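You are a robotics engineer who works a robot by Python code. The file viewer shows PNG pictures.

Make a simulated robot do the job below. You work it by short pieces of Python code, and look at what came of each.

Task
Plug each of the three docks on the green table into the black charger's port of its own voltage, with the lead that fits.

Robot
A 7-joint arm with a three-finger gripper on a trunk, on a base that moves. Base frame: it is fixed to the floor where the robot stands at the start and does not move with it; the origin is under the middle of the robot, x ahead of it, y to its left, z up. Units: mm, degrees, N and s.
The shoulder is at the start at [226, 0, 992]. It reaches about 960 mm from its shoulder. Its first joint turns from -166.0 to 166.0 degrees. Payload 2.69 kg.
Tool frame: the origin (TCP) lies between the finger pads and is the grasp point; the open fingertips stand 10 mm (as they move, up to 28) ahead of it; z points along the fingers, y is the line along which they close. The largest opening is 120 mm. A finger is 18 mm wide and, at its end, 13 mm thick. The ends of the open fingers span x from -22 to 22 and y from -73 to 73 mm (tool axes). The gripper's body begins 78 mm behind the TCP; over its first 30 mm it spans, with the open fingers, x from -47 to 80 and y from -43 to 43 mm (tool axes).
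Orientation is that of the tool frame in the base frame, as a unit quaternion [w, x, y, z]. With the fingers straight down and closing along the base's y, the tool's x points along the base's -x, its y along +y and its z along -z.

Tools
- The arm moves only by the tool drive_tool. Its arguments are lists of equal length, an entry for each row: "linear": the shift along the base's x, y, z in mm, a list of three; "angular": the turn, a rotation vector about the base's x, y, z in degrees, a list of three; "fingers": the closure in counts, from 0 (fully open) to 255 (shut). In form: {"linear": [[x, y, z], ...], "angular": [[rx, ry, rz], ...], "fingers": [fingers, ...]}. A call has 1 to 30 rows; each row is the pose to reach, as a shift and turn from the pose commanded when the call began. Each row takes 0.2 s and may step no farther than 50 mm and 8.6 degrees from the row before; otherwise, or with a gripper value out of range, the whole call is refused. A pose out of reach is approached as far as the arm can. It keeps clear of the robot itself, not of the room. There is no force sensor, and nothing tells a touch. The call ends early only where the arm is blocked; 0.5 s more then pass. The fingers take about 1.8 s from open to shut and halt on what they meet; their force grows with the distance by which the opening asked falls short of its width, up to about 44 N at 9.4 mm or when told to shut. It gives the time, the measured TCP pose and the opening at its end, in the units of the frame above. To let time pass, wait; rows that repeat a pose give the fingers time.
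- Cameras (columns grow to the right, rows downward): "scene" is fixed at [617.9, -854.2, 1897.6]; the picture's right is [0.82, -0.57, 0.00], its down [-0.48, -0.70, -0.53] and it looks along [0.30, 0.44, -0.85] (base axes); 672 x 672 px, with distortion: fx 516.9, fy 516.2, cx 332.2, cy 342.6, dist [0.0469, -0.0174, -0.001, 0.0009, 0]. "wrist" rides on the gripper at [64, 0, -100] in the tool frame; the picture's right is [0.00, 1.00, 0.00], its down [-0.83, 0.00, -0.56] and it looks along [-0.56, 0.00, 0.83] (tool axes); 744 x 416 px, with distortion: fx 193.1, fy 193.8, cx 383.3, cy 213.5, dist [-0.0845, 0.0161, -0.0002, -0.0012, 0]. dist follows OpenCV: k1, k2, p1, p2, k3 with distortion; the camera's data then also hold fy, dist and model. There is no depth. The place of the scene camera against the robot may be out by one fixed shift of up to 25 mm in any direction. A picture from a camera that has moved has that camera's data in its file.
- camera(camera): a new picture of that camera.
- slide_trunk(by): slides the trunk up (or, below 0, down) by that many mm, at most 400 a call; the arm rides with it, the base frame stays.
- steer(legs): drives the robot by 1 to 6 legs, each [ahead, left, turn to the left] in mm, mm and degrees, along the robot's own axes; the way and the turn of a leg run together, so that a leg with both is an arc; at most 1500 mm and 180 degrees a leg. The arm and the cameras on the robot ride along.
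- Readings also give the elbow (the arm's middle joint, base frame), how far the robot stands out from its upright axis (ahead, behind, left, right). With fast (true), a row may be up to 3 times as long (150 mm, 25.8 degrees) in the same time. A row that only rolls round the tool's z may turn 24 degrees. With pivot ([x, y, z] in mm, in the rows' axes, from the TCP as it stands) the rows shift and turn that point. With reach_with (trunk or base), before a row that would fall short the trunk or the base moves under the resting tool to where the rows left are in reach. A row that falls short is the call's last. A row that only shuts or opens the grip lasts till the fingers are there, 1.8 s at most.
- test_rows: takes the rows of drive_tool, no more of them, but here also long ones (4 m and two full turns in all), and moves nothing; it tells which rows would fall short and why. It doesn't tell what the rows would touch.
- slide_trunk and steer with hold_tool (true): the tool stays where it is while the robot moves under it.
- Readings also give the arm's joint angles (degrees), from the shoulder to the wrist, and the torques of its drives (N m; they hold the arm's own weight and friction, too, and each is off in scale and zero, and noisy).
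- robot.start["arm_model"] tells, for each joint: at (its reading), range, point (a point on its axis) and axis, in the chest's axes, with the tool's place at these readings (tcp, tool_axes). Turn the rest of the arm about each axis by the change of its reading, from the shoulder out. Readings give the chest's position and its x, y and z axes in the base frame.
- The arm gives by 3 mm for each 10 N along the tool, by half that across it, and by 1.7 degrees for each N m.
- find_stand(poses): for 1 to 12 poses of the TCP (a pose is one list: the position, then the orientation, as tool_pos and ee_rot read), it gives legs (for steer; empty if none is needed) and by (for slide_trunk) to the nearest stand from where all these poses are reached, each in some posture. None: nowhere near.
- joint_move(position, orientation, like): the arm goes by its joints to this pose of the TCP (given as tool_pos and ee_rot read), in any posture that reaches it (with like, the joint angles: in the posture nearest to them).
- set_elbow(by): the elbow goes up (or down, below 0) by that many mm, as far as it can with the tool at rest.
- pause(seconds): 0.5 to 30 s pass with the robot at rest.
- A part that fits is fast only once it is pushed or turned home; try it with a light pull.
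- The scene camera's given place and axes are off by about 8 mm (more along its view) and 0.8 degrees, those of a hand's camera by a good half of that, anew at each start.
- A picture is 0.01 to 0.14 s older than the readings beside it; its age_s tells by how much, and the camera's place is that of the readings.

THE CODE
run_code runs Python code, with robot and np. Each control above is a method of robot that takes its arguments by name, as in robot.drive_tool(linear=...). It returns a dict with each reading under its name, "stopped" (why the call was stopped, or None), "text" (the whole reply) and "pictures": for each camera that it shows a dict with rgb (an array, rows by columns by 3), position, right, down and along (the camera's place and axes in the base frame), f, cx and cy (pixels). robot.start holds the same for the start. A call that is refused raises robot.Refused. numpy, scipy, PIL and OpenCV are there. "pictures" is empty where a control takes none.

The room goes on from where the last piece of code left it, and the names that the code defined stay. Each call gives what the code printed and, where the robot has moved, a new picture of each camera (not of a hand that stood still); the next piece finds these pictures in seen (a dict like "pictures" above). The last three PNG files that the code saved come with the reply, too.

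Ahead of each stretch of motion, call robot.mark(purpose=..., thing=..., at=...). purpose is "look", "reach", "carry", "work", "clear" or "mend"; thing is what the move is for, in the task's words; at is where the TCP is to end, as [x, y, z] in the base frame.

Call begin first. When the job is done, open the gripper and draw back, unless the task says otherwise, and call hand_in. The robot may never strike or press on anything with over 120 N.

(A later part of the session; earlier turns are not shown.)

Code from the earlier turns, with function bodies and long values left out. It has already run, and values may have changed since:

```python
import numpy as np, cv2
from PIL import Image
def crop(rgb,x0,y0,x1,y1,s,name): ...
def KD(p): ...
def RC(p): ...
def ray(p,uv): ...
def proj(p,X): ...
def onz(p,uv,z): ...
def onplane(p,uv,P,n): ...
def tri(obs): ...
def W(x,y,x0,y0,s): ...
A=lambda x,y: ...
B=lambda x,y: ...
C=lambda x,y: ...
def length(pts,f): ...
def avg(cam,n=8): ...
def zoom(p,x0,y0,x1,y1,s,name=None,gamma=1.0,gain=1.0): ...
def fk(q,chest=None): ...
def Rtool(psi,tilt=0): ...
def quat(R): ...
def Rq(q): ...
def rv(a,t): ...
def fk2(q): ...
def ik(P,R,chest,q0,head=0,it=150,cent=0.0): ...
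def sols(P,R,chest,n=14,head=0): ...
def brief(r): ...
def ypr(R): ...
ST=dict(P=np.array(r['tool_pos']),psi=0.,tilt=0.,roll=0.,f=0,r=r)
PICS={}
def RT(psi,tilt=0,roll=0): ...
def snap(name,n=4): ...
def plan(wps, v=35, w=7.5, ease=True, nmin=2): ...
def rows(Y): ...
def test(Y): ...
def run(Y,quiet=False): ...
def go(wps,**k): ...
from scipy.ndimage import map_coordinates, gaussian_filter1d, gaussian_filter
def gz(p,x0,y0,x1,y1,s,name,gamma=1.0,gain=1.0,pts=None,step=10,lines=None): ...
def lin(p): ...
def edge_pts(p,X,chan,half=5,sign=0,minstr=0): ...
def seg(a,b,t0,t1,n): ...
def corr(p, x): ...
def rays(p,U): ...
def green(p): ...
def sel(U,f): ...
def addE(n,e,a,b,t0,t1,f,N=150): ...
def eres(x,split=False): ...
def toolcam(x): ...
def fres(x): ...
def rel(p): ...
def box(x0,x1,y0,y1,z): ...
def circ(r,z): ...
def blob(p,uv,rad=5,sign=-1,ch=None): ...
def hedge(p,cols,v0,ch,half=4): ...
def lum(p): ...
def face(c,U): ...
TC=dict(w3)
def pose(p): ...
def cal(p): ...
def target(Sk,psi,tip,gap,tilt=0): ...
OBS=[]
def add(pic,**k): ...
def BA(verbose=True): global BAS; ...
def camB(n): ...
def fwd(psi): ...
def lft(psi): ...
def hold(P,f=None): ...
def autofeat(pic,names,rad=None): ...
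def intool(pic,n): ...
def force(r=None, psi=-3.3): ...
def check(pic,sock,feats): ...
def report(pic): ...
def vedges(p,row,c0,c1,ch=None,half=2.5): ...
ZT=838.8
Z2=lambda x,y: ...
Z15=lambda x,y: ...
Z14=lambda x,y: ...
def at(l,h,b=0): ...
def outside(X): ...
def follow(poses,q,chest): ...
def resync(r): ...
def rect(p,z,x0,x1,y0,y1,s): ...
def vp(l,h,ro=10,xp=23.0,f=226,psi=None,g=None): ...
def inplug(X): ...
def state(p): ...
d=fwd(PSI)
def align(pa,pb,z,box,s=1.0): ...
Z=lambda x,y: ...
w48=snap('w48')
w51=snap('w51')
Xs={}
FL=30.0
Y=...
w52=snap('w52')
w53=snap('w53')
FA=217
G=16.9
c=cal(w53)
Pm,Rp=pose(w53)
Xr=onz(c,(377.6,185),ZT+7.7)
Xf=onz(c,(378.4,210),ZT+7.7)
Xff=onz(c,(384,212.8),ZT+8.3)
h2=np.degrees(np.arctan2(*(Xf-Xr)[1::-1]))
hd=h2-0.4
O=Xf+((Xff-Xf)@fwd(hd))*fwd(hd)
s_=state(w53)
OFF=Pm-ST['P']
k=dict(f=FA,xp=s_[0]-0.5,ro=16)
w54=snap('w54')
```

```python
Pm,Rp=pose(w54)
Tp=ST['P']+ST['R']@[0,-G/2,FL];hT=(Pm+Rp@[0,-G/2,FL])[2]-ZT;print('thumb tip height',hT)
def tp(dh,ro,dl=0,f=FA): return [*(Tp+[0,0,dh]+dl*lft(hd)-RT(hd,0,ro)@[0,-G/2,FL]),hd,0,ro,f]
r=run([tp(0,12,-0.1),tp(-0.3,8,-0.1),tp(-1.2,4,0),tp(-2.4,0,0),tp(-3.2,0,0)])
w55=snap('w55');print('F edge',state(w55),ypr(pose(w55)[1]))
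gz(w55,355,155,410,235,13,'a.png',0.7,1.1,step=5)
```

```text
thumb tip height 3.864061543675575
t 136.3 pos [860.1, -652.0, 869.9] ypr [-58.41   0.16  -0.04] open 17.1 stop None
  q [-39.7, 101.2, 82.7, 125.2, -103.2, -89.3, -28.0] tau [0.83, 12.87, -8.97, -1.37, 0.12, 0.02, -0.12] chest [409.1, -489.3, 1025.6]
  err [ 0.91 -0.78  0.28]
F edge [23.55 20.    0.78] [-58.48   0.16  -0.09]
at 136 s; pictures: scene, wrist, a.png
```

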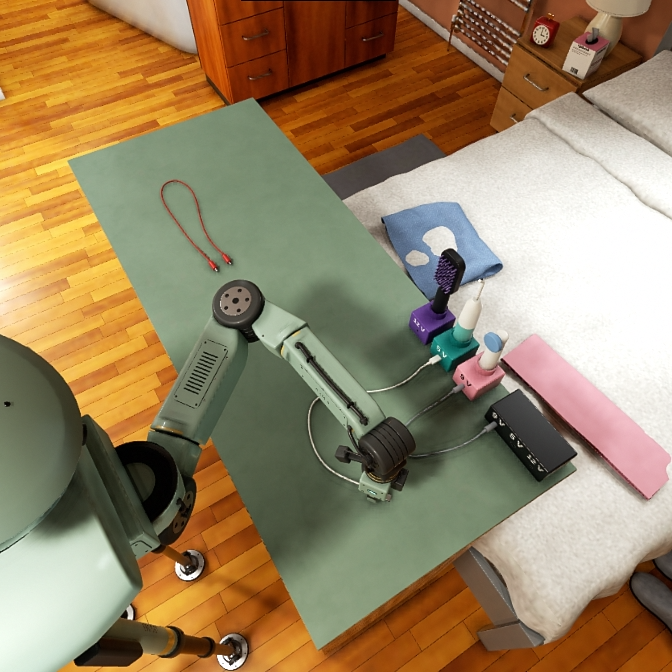

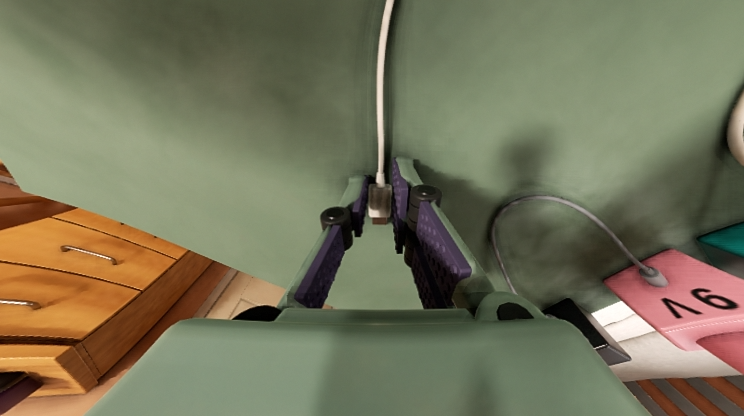

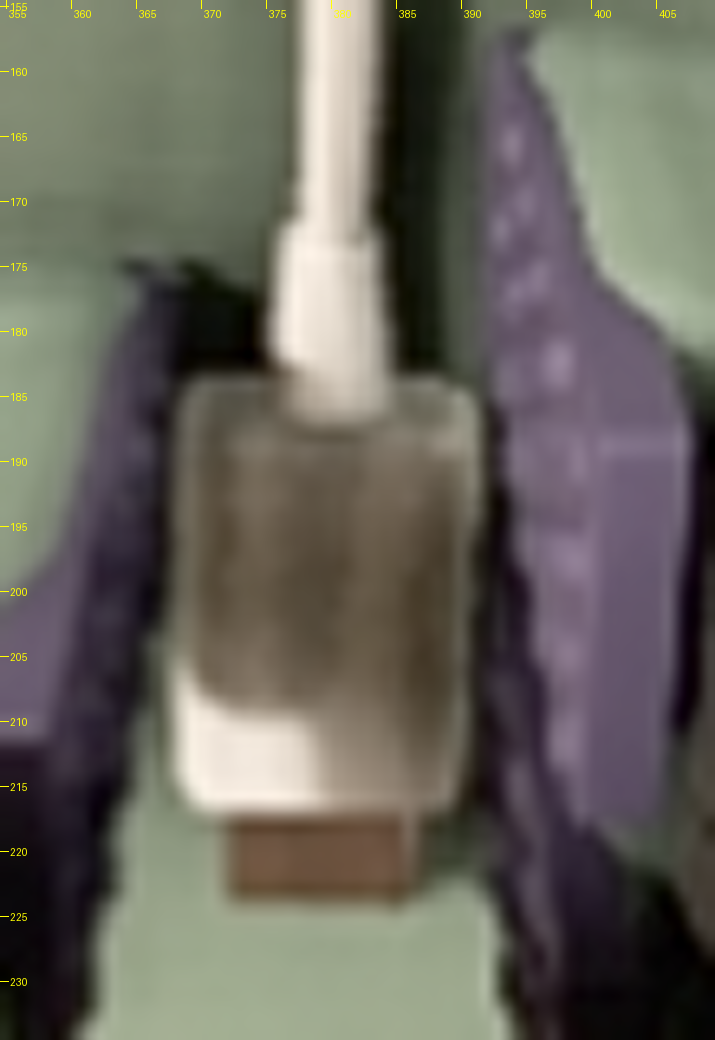

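```python
r=run([hold(ST['P'],233)],True)
w56=snap('w56');print(pose(w56)[0],r['opening']);zA=(pose(w56)[0][2]+pose(w55)[0][2])/2-ZT-4.15;print(zA)
Q=BAS['X']['c5']-25*d-RT(-1.5)@np.array([-33.5,-1,zA]);print(Q)
robot.mark(purpose='carry',thing='white lead, big plug to the charger 5 V port',at=Q.tolist())
Y=plan([[866,-662,890,-55,0,0,233],[925,-725,902,-30,0,0,233],[1010,-738,898,-6,0,0,233],[*Q,-1.5,0,0,233]],v=28,w=6);print(len(Y));test(Y)
r=run(Y)
w57=snap('w57');print(pose(w57)[0],ypr(pose(w57)[1]))
M=Image.new('RGB',(1200,1000))
for i,p in enumerate([w56,w57]):M.paste(gz(p,350,165,410,265,10,None,0.8,1.1,step=5),(600*i,0))
M.save('a.png')
```

```text
[ 860.4  -652.18  869.38] 17.1
26.53638970174891
[1091.3  -736.34  889.62]
14
every row is in reach
t 140.4 pos [1090.9, -738.1, 890.2] ypr [-1.6  -0.    0.23] open 17.1 stop None
  q [-10.9, 103.5, 94.2, 66.7, -103.8, -91.7, -54.2] tau [-0.03, 21.54, -9.92, -0.99, 0.13, 0.06, -0.04] chest [410.6, -490.1, 1025.4]
  err [-0.4  -1.76  0.58]
[1090.96 -737.71  889.82] [-1.67 -0.05  0.21]
at 140 s; pictures: scene, wrist, a.png
```

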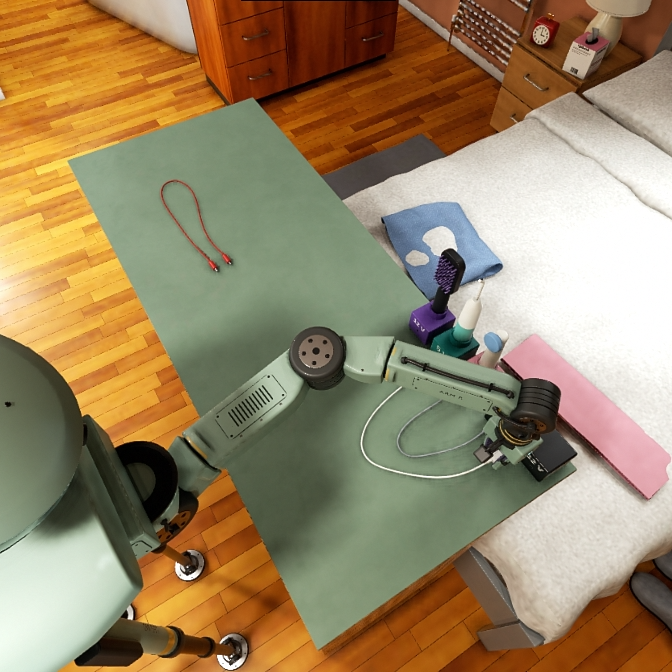

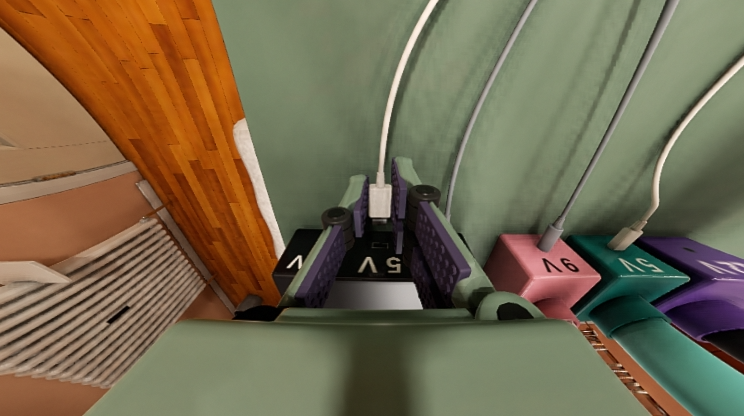

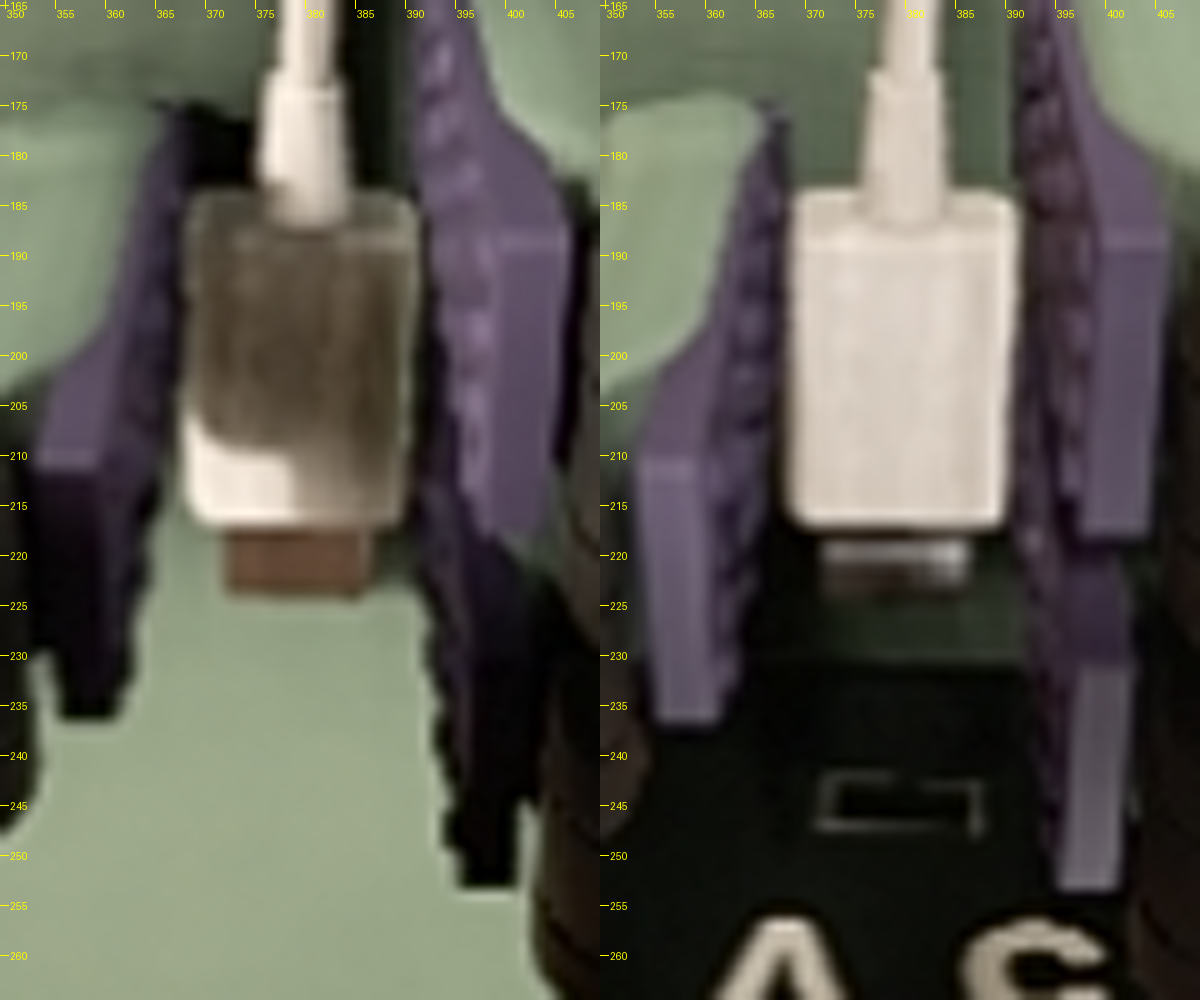

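```python
add('w57',**autofeat('w57',['c5','pur']));BA(False);report('w57');print(intool('w57','c5'))
for uv,z in[((379.8,188.5),22.4),((378.9,217),22.4),((378.7,224.3),24.3)]:print(onz(TC,uv,z))
tipA2=np.array([-33.4,-1.15,26.4]);psi=-1.7
off=BAS['C']['w57'][2]-ST['P'];print(off)
Q=BAS['X']['c5']-3*d-RT(psi)@tipA2-0.8*off
robot.mark(purpose='carry',thing='white lead, big plug to the charger 5 V port',at=Q.tolist())
r=go([[*Q,psi,0,0,233]],v=9)
w58=snap('w58');add('w58',**autofeat('w58',['pur']));BA(False);report('w58');print(intool('w58','c5'),force())
gz(w58,355,180,405,255,13,'a.png',0.55,1.3,step=5,pts=proj(camB('w58'),BAS['X']['c5']))
```

```text
c5 [379.65 245.01] [0.02 0.06] [1149.73 -740.    862.87]
pur [688.5  249.36] [-0.22 -0.04] [1169.95 -409.95  862.57]
[-58.28  -0.7   27.09]
[ 0.57 -0.2  22.4 ]
[-24.18  -0.9   22.4 ]
[-32.79  -1.11  24.3 ]
[ 0.2  -1.31  0.37]
t 141.4 pos [1115.5, -736.8, 889.9] ypr [-1.6  -0.    0.11] open 17.1 stop None
  q [-7.8, 102.4, 94.4, 59.0, -102.8, -92.8, -49.7] tau [-0.4, 22.95, -9.17, -1.24, 0.15, 0.08, -0.05] chest [410.7, -490.1, 1025.3]
  err [ 2.28 -0.17  0.92]
pur [716.59 233.19] [-0.15  0.01] [1169.91 -409.99  862.61]
[-34.78  -1.98  26.62] [0.6 0.2]
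at 141 s; pictures: scene, wrist, a.png
```

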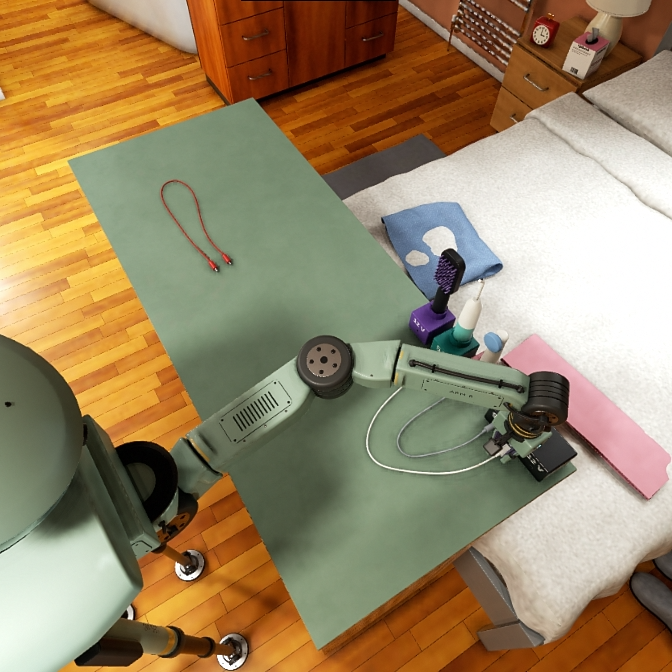

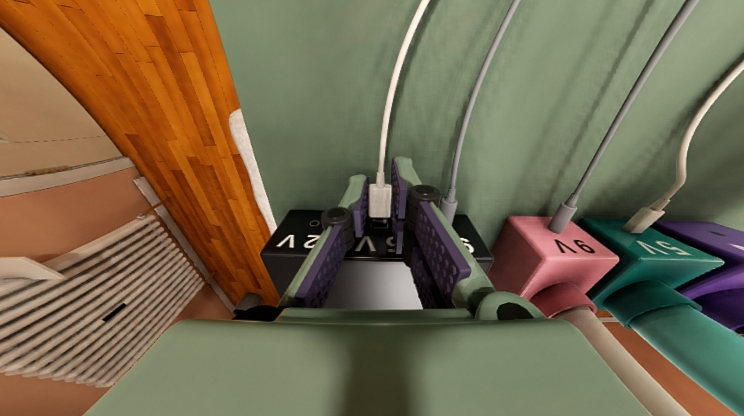

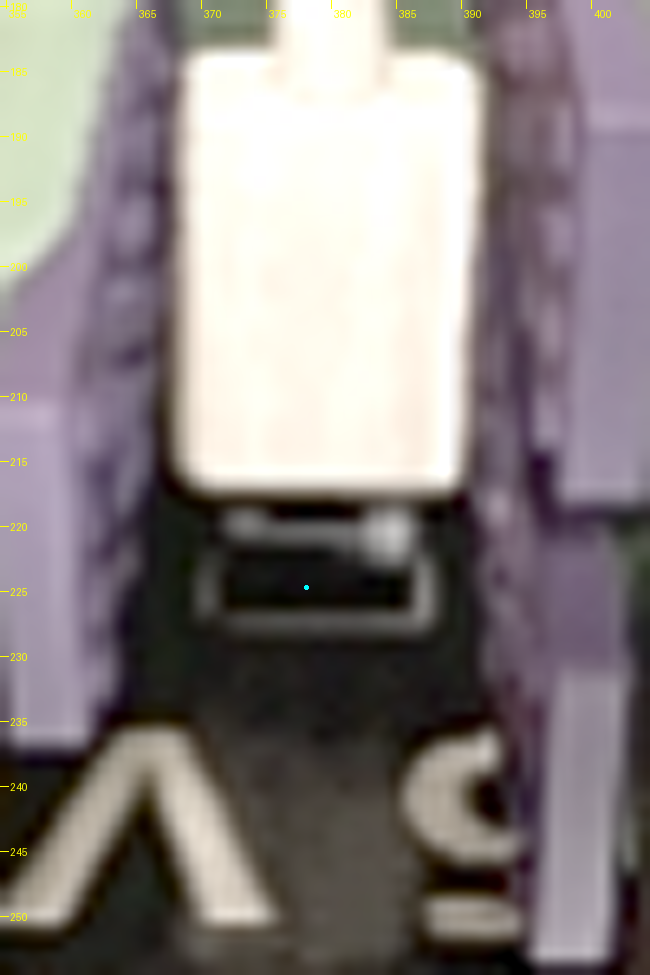

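```python
print({k:v for k,v in ST.items() if k!='r'})
print(list(PICS.keys())[-8:])
p=PICS['w58'] if 'w58' in PICS else None
gz(p,300,170,460,270,6,'a.png')
```

```text
{'P': array([1113.22, -736.63,  888.98]), 'psi': np.float64(-1.7), 'tilt': np.float64(0.0), 'roll': np.float64(0.0), 'f': np.float64(233.0), 'R': array([[-1.  ,  0.03,  0.  ],
       [ 0.03,  1.  ,  0.  ],
       [ 0.  ,  0.  , -1.  ]])}
['w51', 'w52', 'w53', 'w54', 'w55', 'w56', 'w57', 'w58']
at 141 s; pictures: a.png
```

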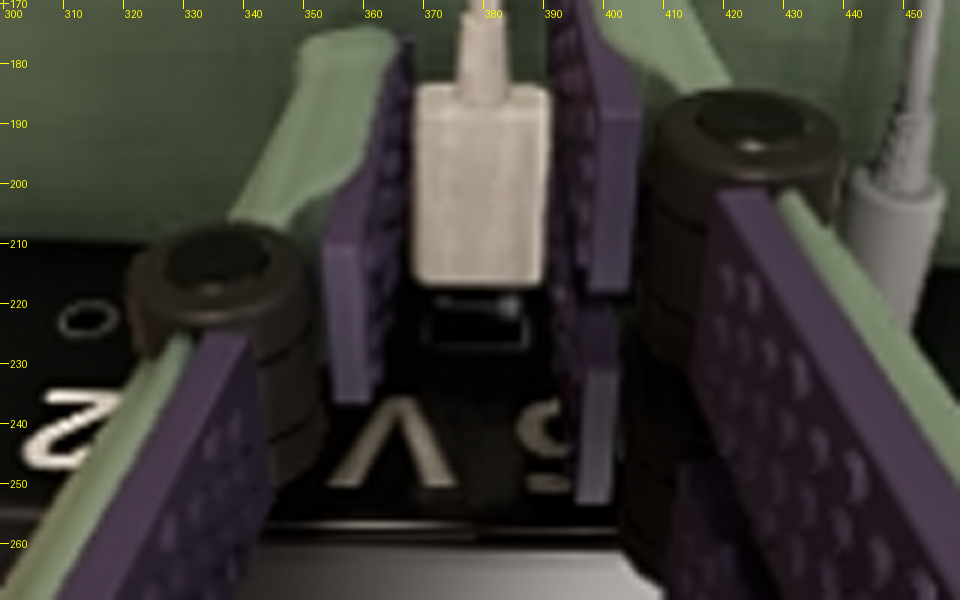

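```python
d=fwd(-3.4)
print('force before',force())
P=ST['P']+6*d
robot.mark(purpose='work',thing="white lead's USB-A plug into the charger's 5 V port",at=(ST['P']+16*d).tolist())
go([hold(P)],v=3)
p=check('w59','c5',['c12','pur'])
gz(p,300,170,460,270,6,'a.png',gamma=.8)
```

```text
force before [0.6 0.2]
t 142.3 pos [1118.1, -737.6, 889.7] ypr [-1.72 -0.23  0.34] open 17.1 stop None
  q [-6.9, 102.1, 94.4, 57.0, -102.6, -93.3, -48.5] tau [0.0, 22.88, -8.76, -2.53, 0.87, 0.78, 0.05] chest [410.4, -490.1, 1025.4]
  err [-1.11 -0.61  0.72]
w59 socket in tool [-31.21  -1.14  26.7 ] force [4.5 0.1] lag 0.59
at 142 s; pictures: scene, wrist, a.png
```

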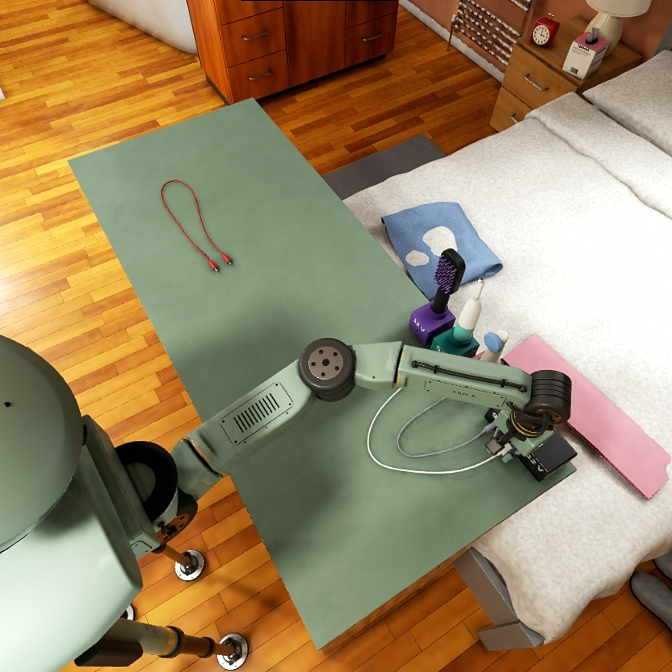

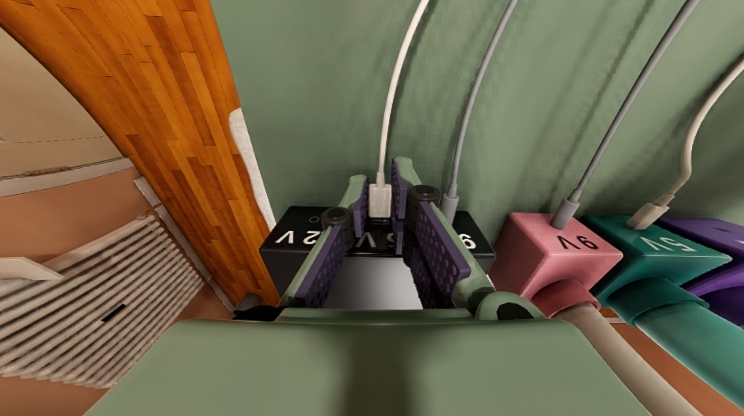

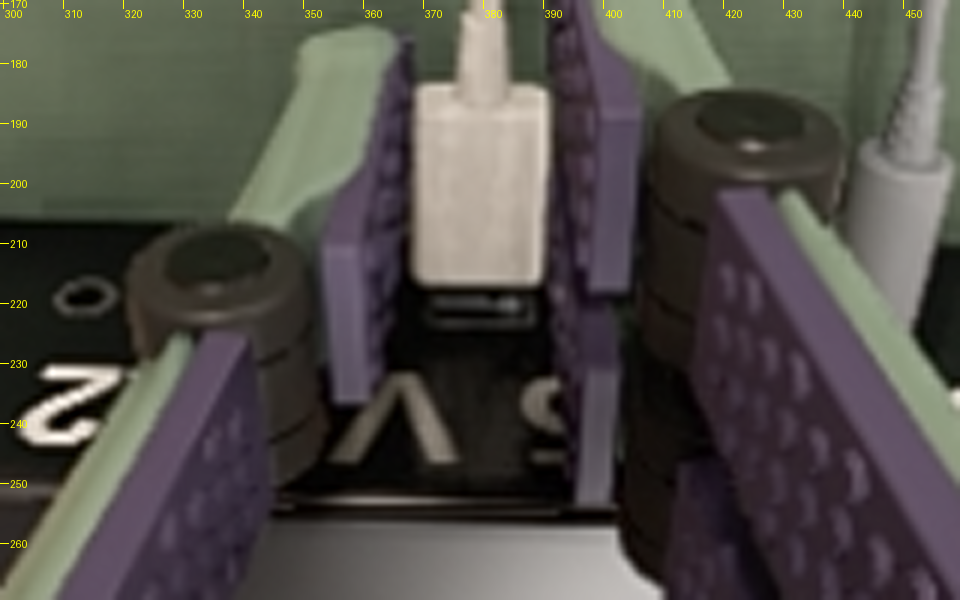

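```python
go([hold(ST['P']+4*d)],v=3)
p=check('w60','c5',['c12','pur'])
gz(p,300,170,460,270,6,'a.png',gamma=.8)
```

```text
t 143.0 pos [1121.6, -737.5, 889.0] ypr [-1.72 -0.57 -0.01] open 17.1 stop None
  q [-6.4, 101.9, 94.3, 55.7, -102.6, -93.6, -47.7] tau [-0.78, 24.11, -8.38, -3.46, 1.58, 1.81, 0.02] chest [410.2, -490.0, 1025.4]
  err [-1.6  -0.28  0.02]
w60 socket in tool [-28.57  -1.05  25.63] force [ 9.3 -0.8] lag 1.92
at 143 s; pictures: scene, wrist, a.png
```

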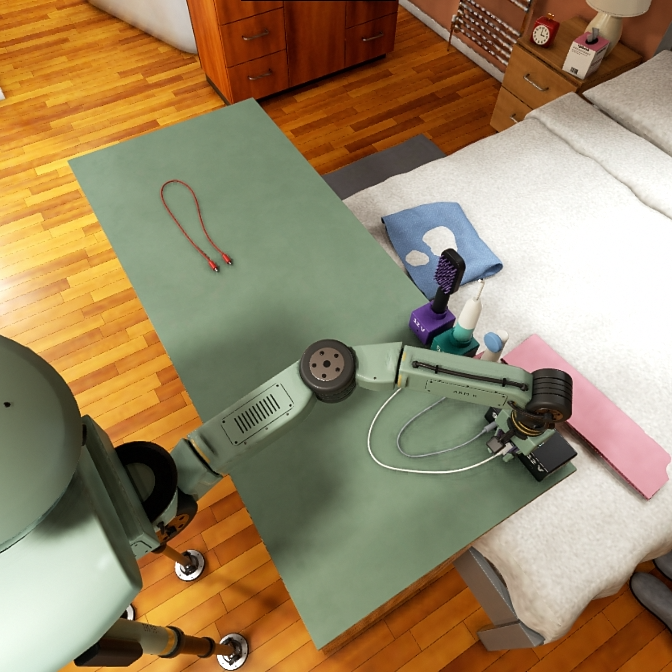

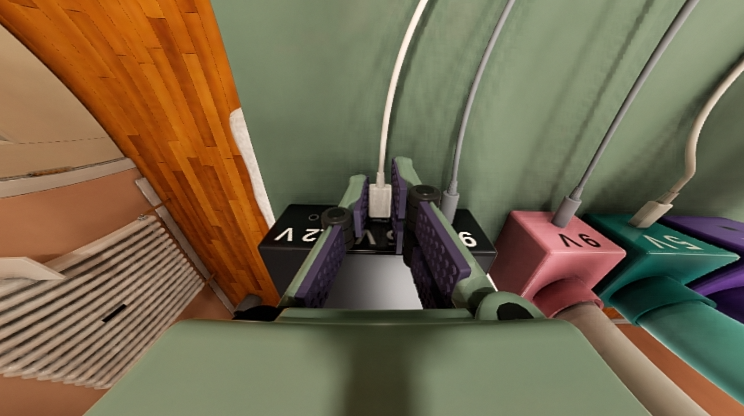

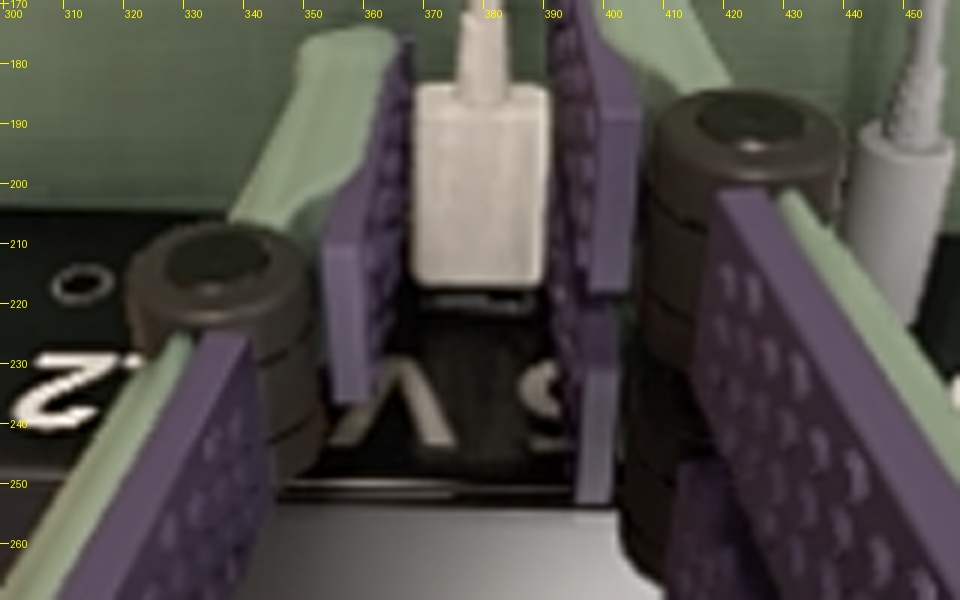

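```python
go([hold(ST['P']+7*d)],v=3)
p=check('w61','c5',['c12','pur'])
gz(p,300,170,460,270,6,'a.png',gamma=.8)
```

```text
t 143.8 pos [1125.9, -737.0, 889.4] ypr [-1.83 -0.92  0.21] open 17.1 stop None
  q [-5.2, 101.6, 94.4, 53.1, -102.4, -94.3, -46.2] tau [-0.95, 25.1, -8.3, -4.49, 2.31, 3.27, 0.03] chest [408.2, -488.9, 1025.9]
  err [-4.29  0.64  0.42]
w61 socket in tool [-25.01  -1.24  26.2 ] force [15.4 -2.5] lag 5.21
at 144 s; pictures: scene, wrist, a.png
```

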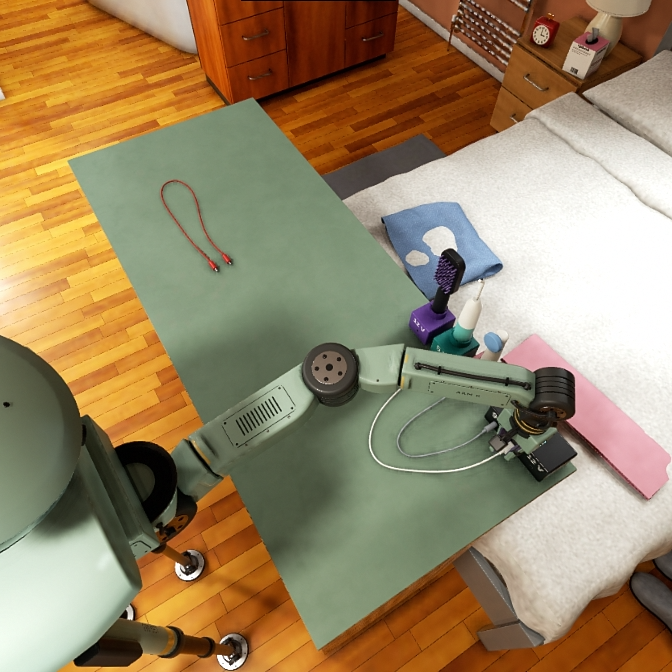

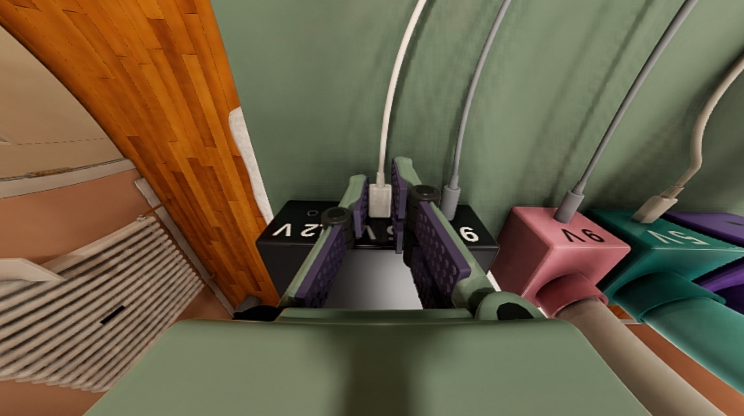

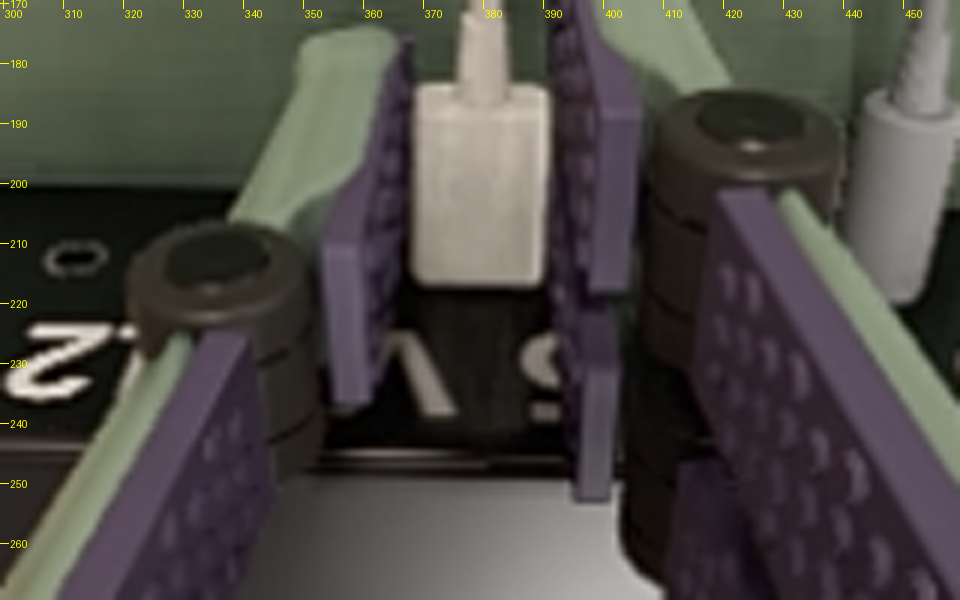

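```python
go([hold(ST['P']+2.5*d)],v=3)
p=check('w62','c5',['c12','pur'])
gz(p,300,170,460,270,6,'a.png',gamma=.8)
```

```text
t 144.4 pos [1126.3, -737.0, 889.6] ypr [-1.95 -1.38  0.21] open 17.1 stop None
  q [-4.6, 101.4, 94.4, 51.9, -102.5, -94.8, -45.6] tau [-2.59, 25.19, -8.15, -5.47, 3.6, 4.99, 0.16] chest [407.7, -488.8, 1026.0]
  err [-6.39  0.79  0.62]
w62 socket in tool [-24.12  -1.15  26.01] force [23.7 -3.3] lag 6.53
at 144 s; pictures: scene, wrist, a.png
```

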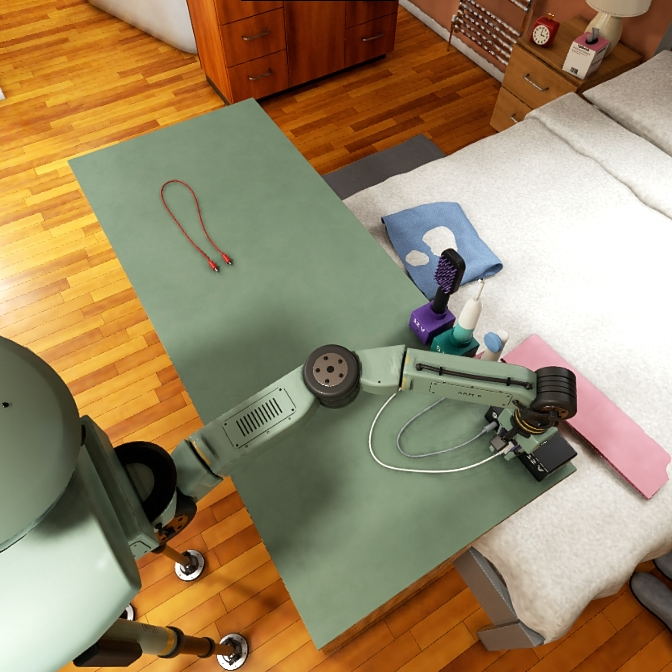

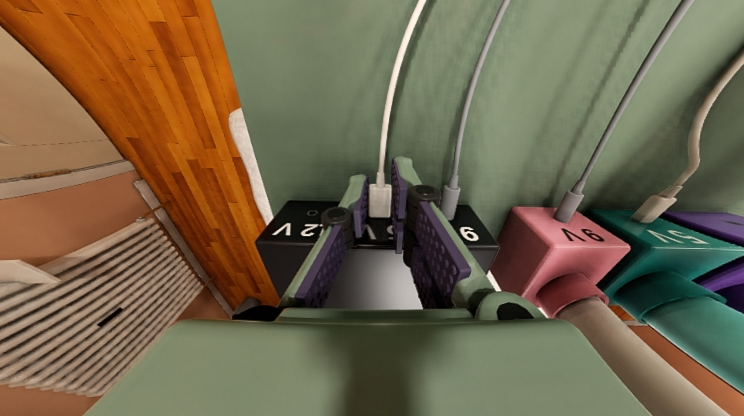

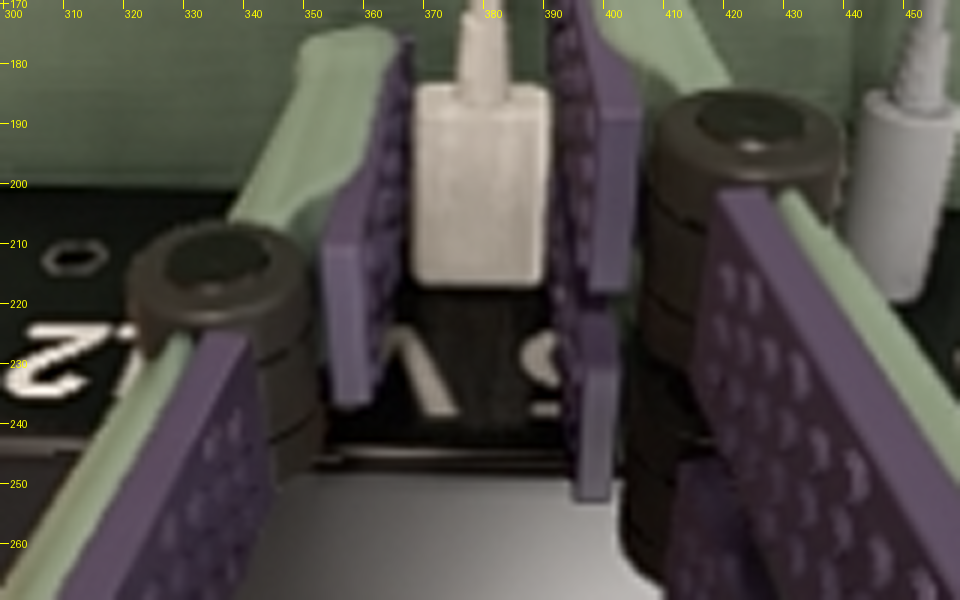

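```python
robot.mark(purpose='work',thing="light pull on the white lead's plug in the charger's 5 V port",at=(ST['P']-11*d).tolist())
go([hold(ST['P']-11*d)],v=4)
p=check('w63','c5',['c12','pur'])
gz(p,300,170,460,270,6,'a.png',gamma=.8)
```

```text
t 145.3 pos [1124.4, -736.5, 889.3] ypr [-1.83  0.23 -0.11] open 17.1 stop None
  q [-6.5, 102.8, 95.7, 55.9, -103.6, -92.2, -47.4] tau [-0.44, 21.92, -7.64, -1.65, 0.12, -0.56, -0.15] chest [408.6, -489.0, 1022.7]
  err [2.69 0.63 0.32]
w63 socket in tool [-24.97  -1.5   26.4 ] force [-1.2  1.9] lag -2.83
at 145 s; pictures: scene, wrist, a.png
```

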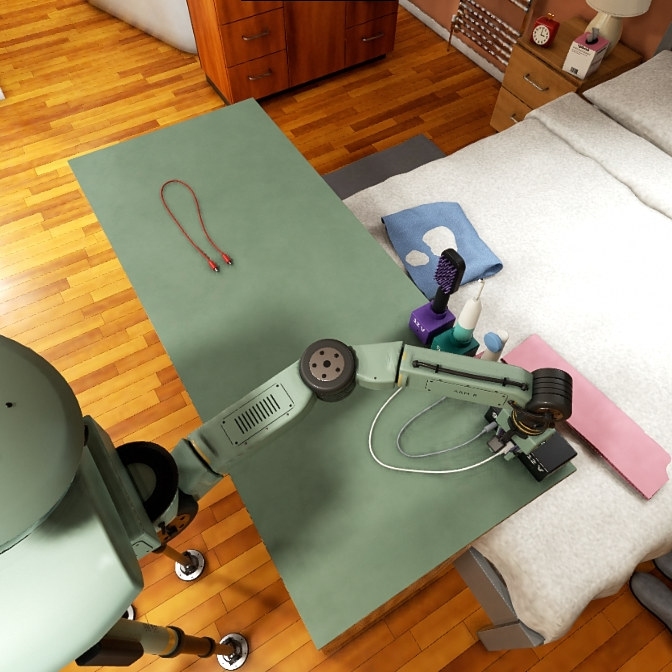

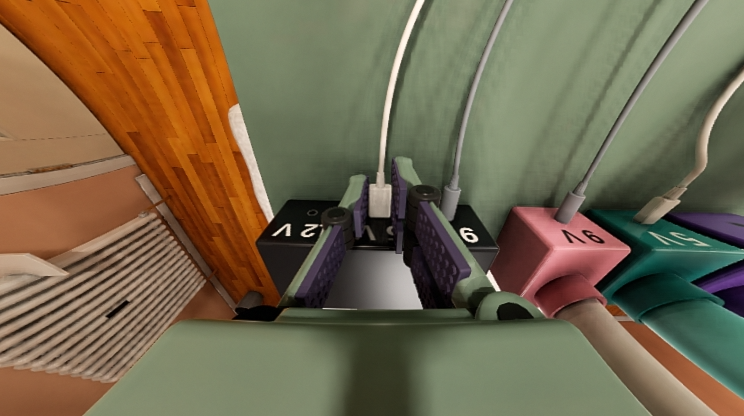

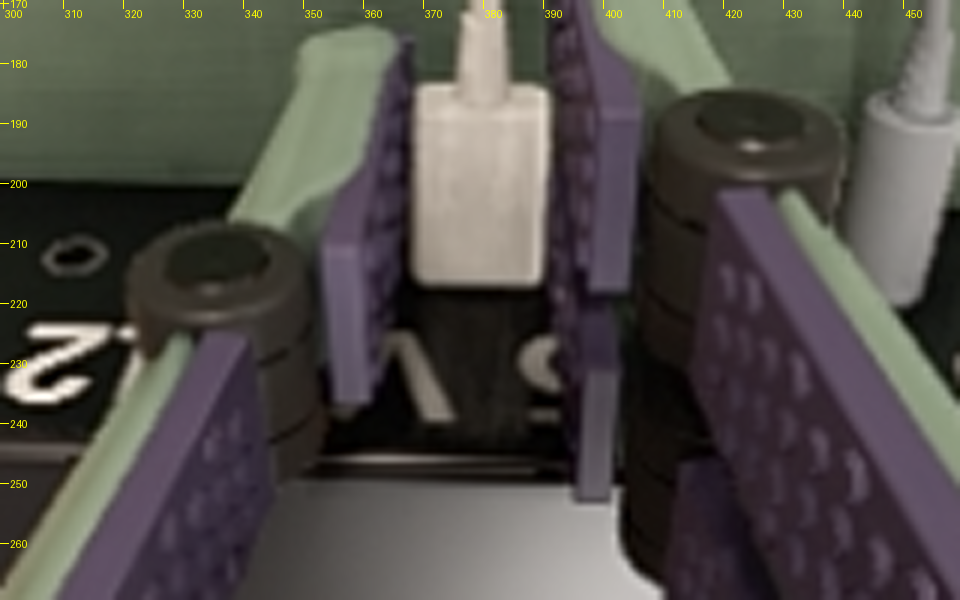

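```python
go([hold(ST['P']-1.6*d)],v=4)
p=check('w64','c5',['c12','pur'])
gz(p,300,170,460,270,6,'a.png',gamma=.8)
sc=avg('scene',6)
gz(sc,195,245,250,285,16,'b.png',step=5)
```

```text
t 146.1 pos [1124.4, -738.0, 888.1] ypr [-1.83  0.69  0.01] open 17.1 stop None
  q [-6.9, 102.9, 95.6, 56.8, -103.4, -91.9, -48.0] tau [1.37, 20.73, -8.54, -0.38, -1.11, -1.56, 0.04] chest [408.6, -489.0, 1022.6]
  err [ 4.29 -0.96 -0.88]
w64 socket in tool [-25.06  -1.21  25.86] force [-7.3  1.4] lag -4.24
at 146 s; pictures: scene, wrist, a.png, b.png
```

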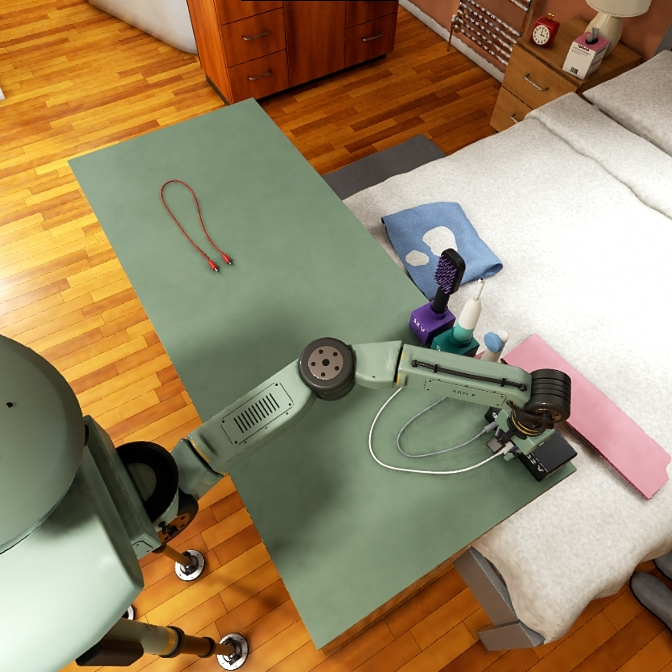

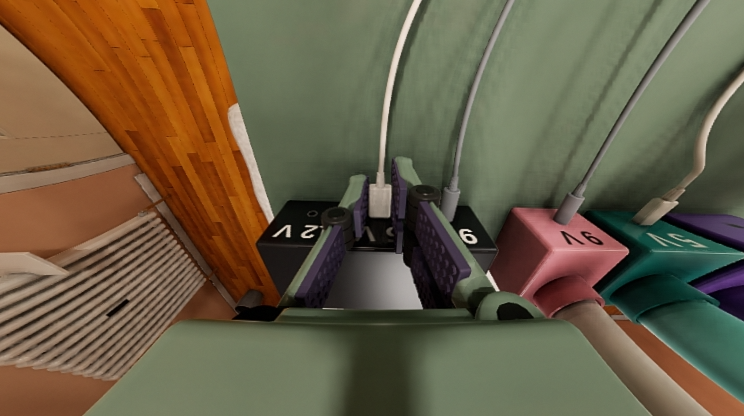

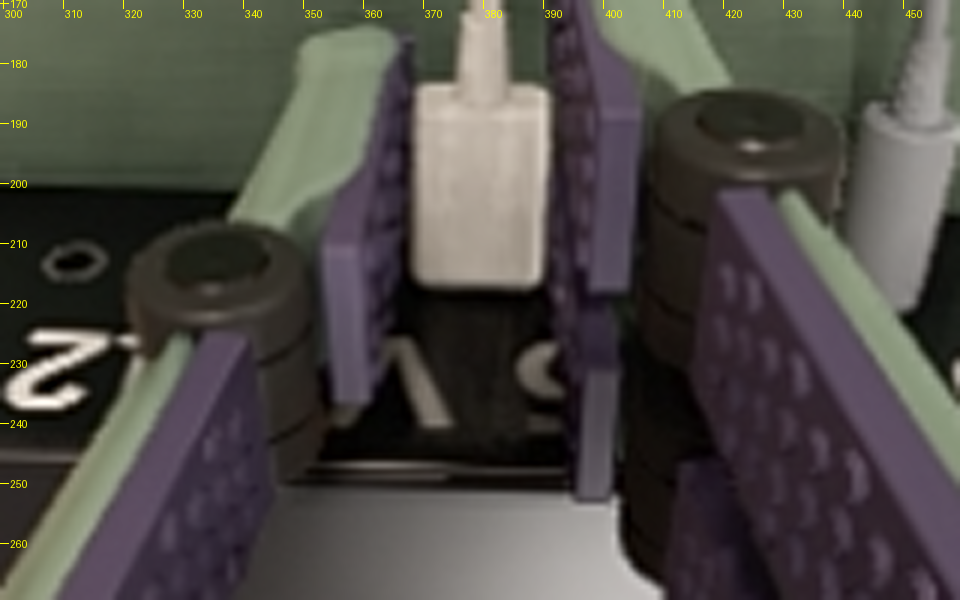

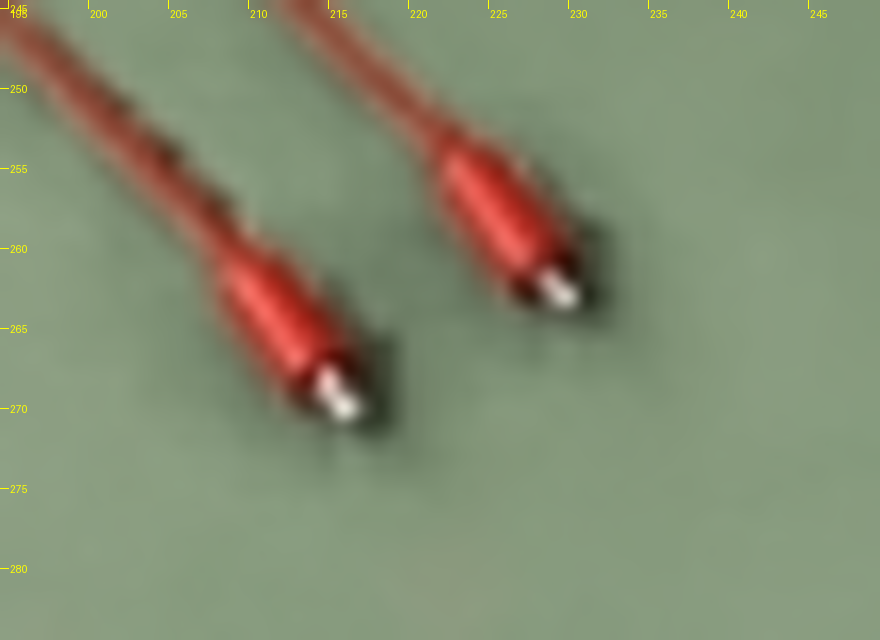

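```python
P0=ST['P'].copy()
Pn=P0+3*d
wps=[[*(Pn-12*d+[0,0,22]),-2,0,0,200],[1050,-660,935,-12,0,0,192],[945,-300,945,-55,0,0,185],[905,-20,925,-88,0,0,185],[908.6,78,900,-90,0,0,185],[908.6,78,867.5,-90,0,0,198]]
Y=plan(wps,v=45)
print(len(Y))
try:
    print(test(Y))
except Exception as e: print('E',e)
# rectified views of the sockets
def rect(pic,n,half=9,s=20):
    p=PICS[pic];c=camB(pic) if pic in BAS['C'] else cal(p);X=BAS['X'][n]
    g=np.arange(-half,half,1/s);yy,zz=np.meshgrid(g,g);Q=X-yy[...,None]*lft(-3.3)-zz[...,None]*np.array([0,0,1.])
    U=proj(c,Q.reshape(-1,3));im=np.stack([map_coordinates(p['rgb'][...,k].astype(float),[U[:,1],U[:,0]],order=3).reshape(yy.shape) for k in range(3)],-1)
    return (np.clip(im/max(im.max(),1),0,1)**.7*255).astype(np.uint8)
for n in ('c12','pur','c9','pink'):
    print(n,[(pic,np.round(uv).tolist()) for pic,m,uv in OBS if m==n])
```

```text
22
every row is in reach
None
c12 [('w2', [565.0, 273.0]), ('w6', [180.0, 262.0]), ('w7', [137.0, 226.0]), ('w17', [260.0, 247.0]), ('w18', [249.0, 222.0]), ('w19', [246.0, 217.0]), ('w20', [243.0, 210.0]), ('w21', [243.0, 210.0]), ('w22', [243.0, 210.0]), ('w59', [314.0, 219.0]), ('w60', [313.0, 217.0]), ('w61', [312.0, 212.0]), ('w62', [312.0, 212.0]), ('w63', [312.0, 212.0]), ('w64', [312.0, 213.0])]
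pur [('w6', [538.0, 264.0]), ('w7', [567.0, 234.0]), ('w8', [569.0, 229.0]), ('w9', [575.0, 221.0]), ('w10', [575.0, 219.0]), ('w11', [576.0, 219.0]), ('w12', [575.0, 219.0]), ('w13', [576.0, 220.0]), ('w17', [647.0, 250.0]), ('w18', [663.0, 237.0]), ('w19', [668.0, 232.0]), ('w20', [675.0, 226.0]), ('w21', [675.0, 227.0]), ('w22', [676.0, 227.0]), ('w42', [472.0, 246.0]), ('w43', [477.0, 225.0]), ('w44', [480.0, 222.0]), ('w45', [482.0, 217.0]), ('w46', [482.0, 217.0]), ('w57', [688.0, 249.0]), ('w58', [717.0, 233.0]), ('w59', [721.0, 229.0]), ('w60', [738.0, 230.0]), ('w61', [736.0, 228.0]), ('w62', [739.0, 224.0]), ('w63', [736.0, 228.0]), ('w64', [739.0, 226.0])]
c9 [('w2', [627.0, 226.0]), ('w6', [275.0, 265.0]), ('w7', [252.0, 229.0]), ('w8', [250.0, 223.0]), ('w9', [247.0, 214.0]), ('w10', [246.0, 213.0]), ('w11', [246.0, 213.0]), ('w12', [246.0, 213.0]), ('w13', [246.0, 213.0]), ('w17', [379.0, 250.0])]
pink [('w6', [379.0, 266.0]), ('w7', [378.0, 232.0])]
at 146 s; pictures: scene, wrist
```

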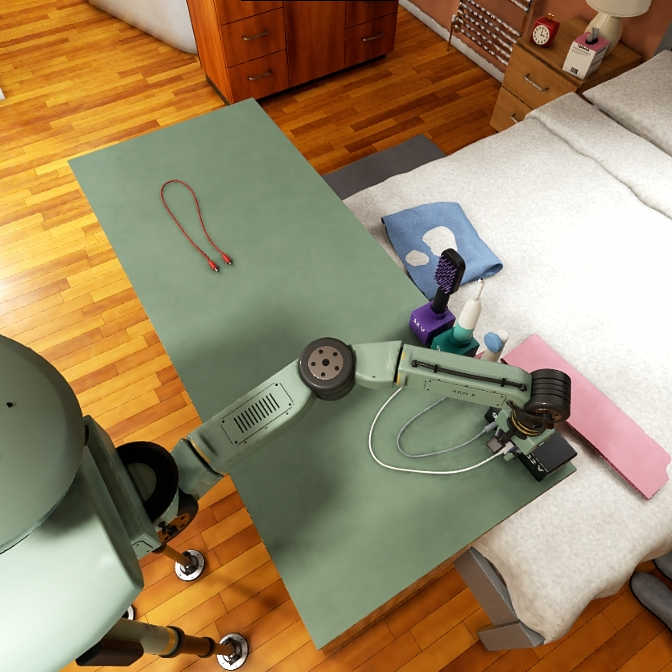

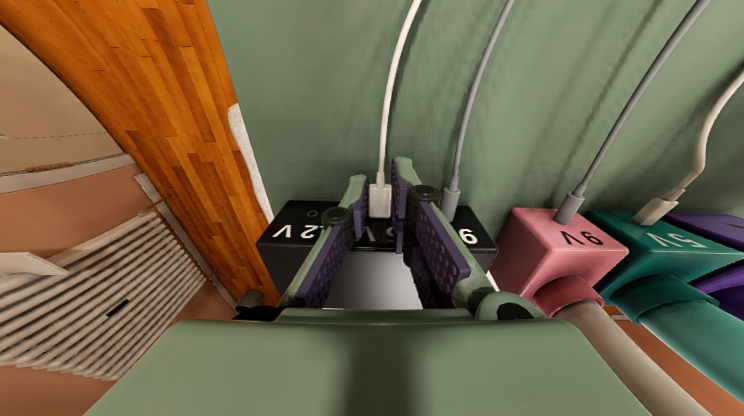

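```python
OBS[:]=[o for o in OBS if not (o[1]=='pur' and o[0] in ('w57','w58','w59','w60','w61','w62','w63','w64'))]
BA(False)
print({k:np.round(v,1) for k,v in BAS['X'].items()})
from PIL import Image
ims=[rect('w59','c12',s=14),rect('w43','pur',s=14),rect('w17','c9',s=14),rect('w7','pink',s=14)]
ims2=[rect('w17','c12',s=14),rect('w42','pur',s=14),rect('w6','c9',s=14),rect('w6','pink',s=14)]
Image.fromarray(np.vstack([np.hstack(ims),np.hstack(ims2)])).save('a.png')
gz(PICS['w6'],130,200,600,330,2,'b.png',gamma=.8,step=50)
```

```text
{'c12': array([1145.8, -793.3,  863.2]), 'c5': array([1149.5, -739.8,  863. ]), 'c9': array([1152.8, -685.9,  863. ]), 'pink': array([1158.9, -580.2,  863.3]), 'pur': array([1169.9, -410. ,  862.6]), 'teal': array([1164.5, -495.1,  862.8])}
at 146 s; pictures: a.png, b.png
```

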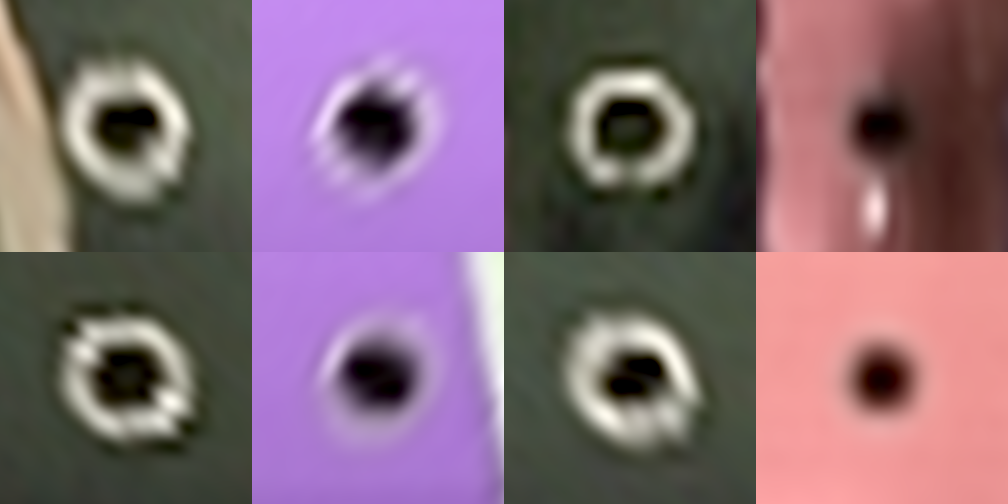

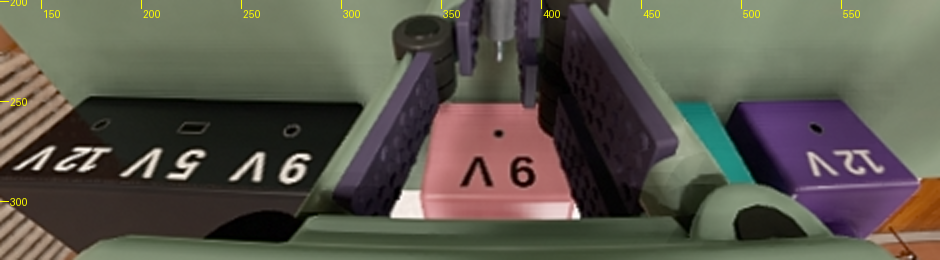

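```python
robot.mark(purpose='clear',thing="white lead's plug in the charger's 5 V port",at=(Pn-12*d+[0,0,22]).tolist())
run([hold(Pn,200)],quiet=True)
robot.mark(purpose='reach',thing="red lead's plug for the purple 12 V dock",at=[908.6,78,900])
wps=[[*(Pn-10*d+[0,0,24]),-2,0,0,198],[1050,-660,938,-12,0,0,192],[950,-300,945,-55,0,0,185],[912,0,922,-86,0,0,185],[908.6,76,900,-90,0,0,185]]
Y=plan(wps,v=45);Y=np.vstack([(np.r_[ST['P'],ST['psi'],0,0,ST['f']]+Y[0])/2,Y])
run(Y)
p=snap('w65')
gz(p,290,120,490,260,5,'a.png')
```

```text
t 151.8 pos [908.7, 77.7, 902.1] ypr [-90.    -0.08   0.08] open 32.8 stop None
  q [-74.7, 97.1, 82.6, 38.9, -88.6, -100.0, 125.2] tau [0.11, 24.73, -6.58, 1.35, 0.11, 0.21, -0.04] chest [410.2, -489.8, 1025.2]
  err [0.1 1.7 2.1]
at 152 s; pictures: scene, wrist, a.png
```

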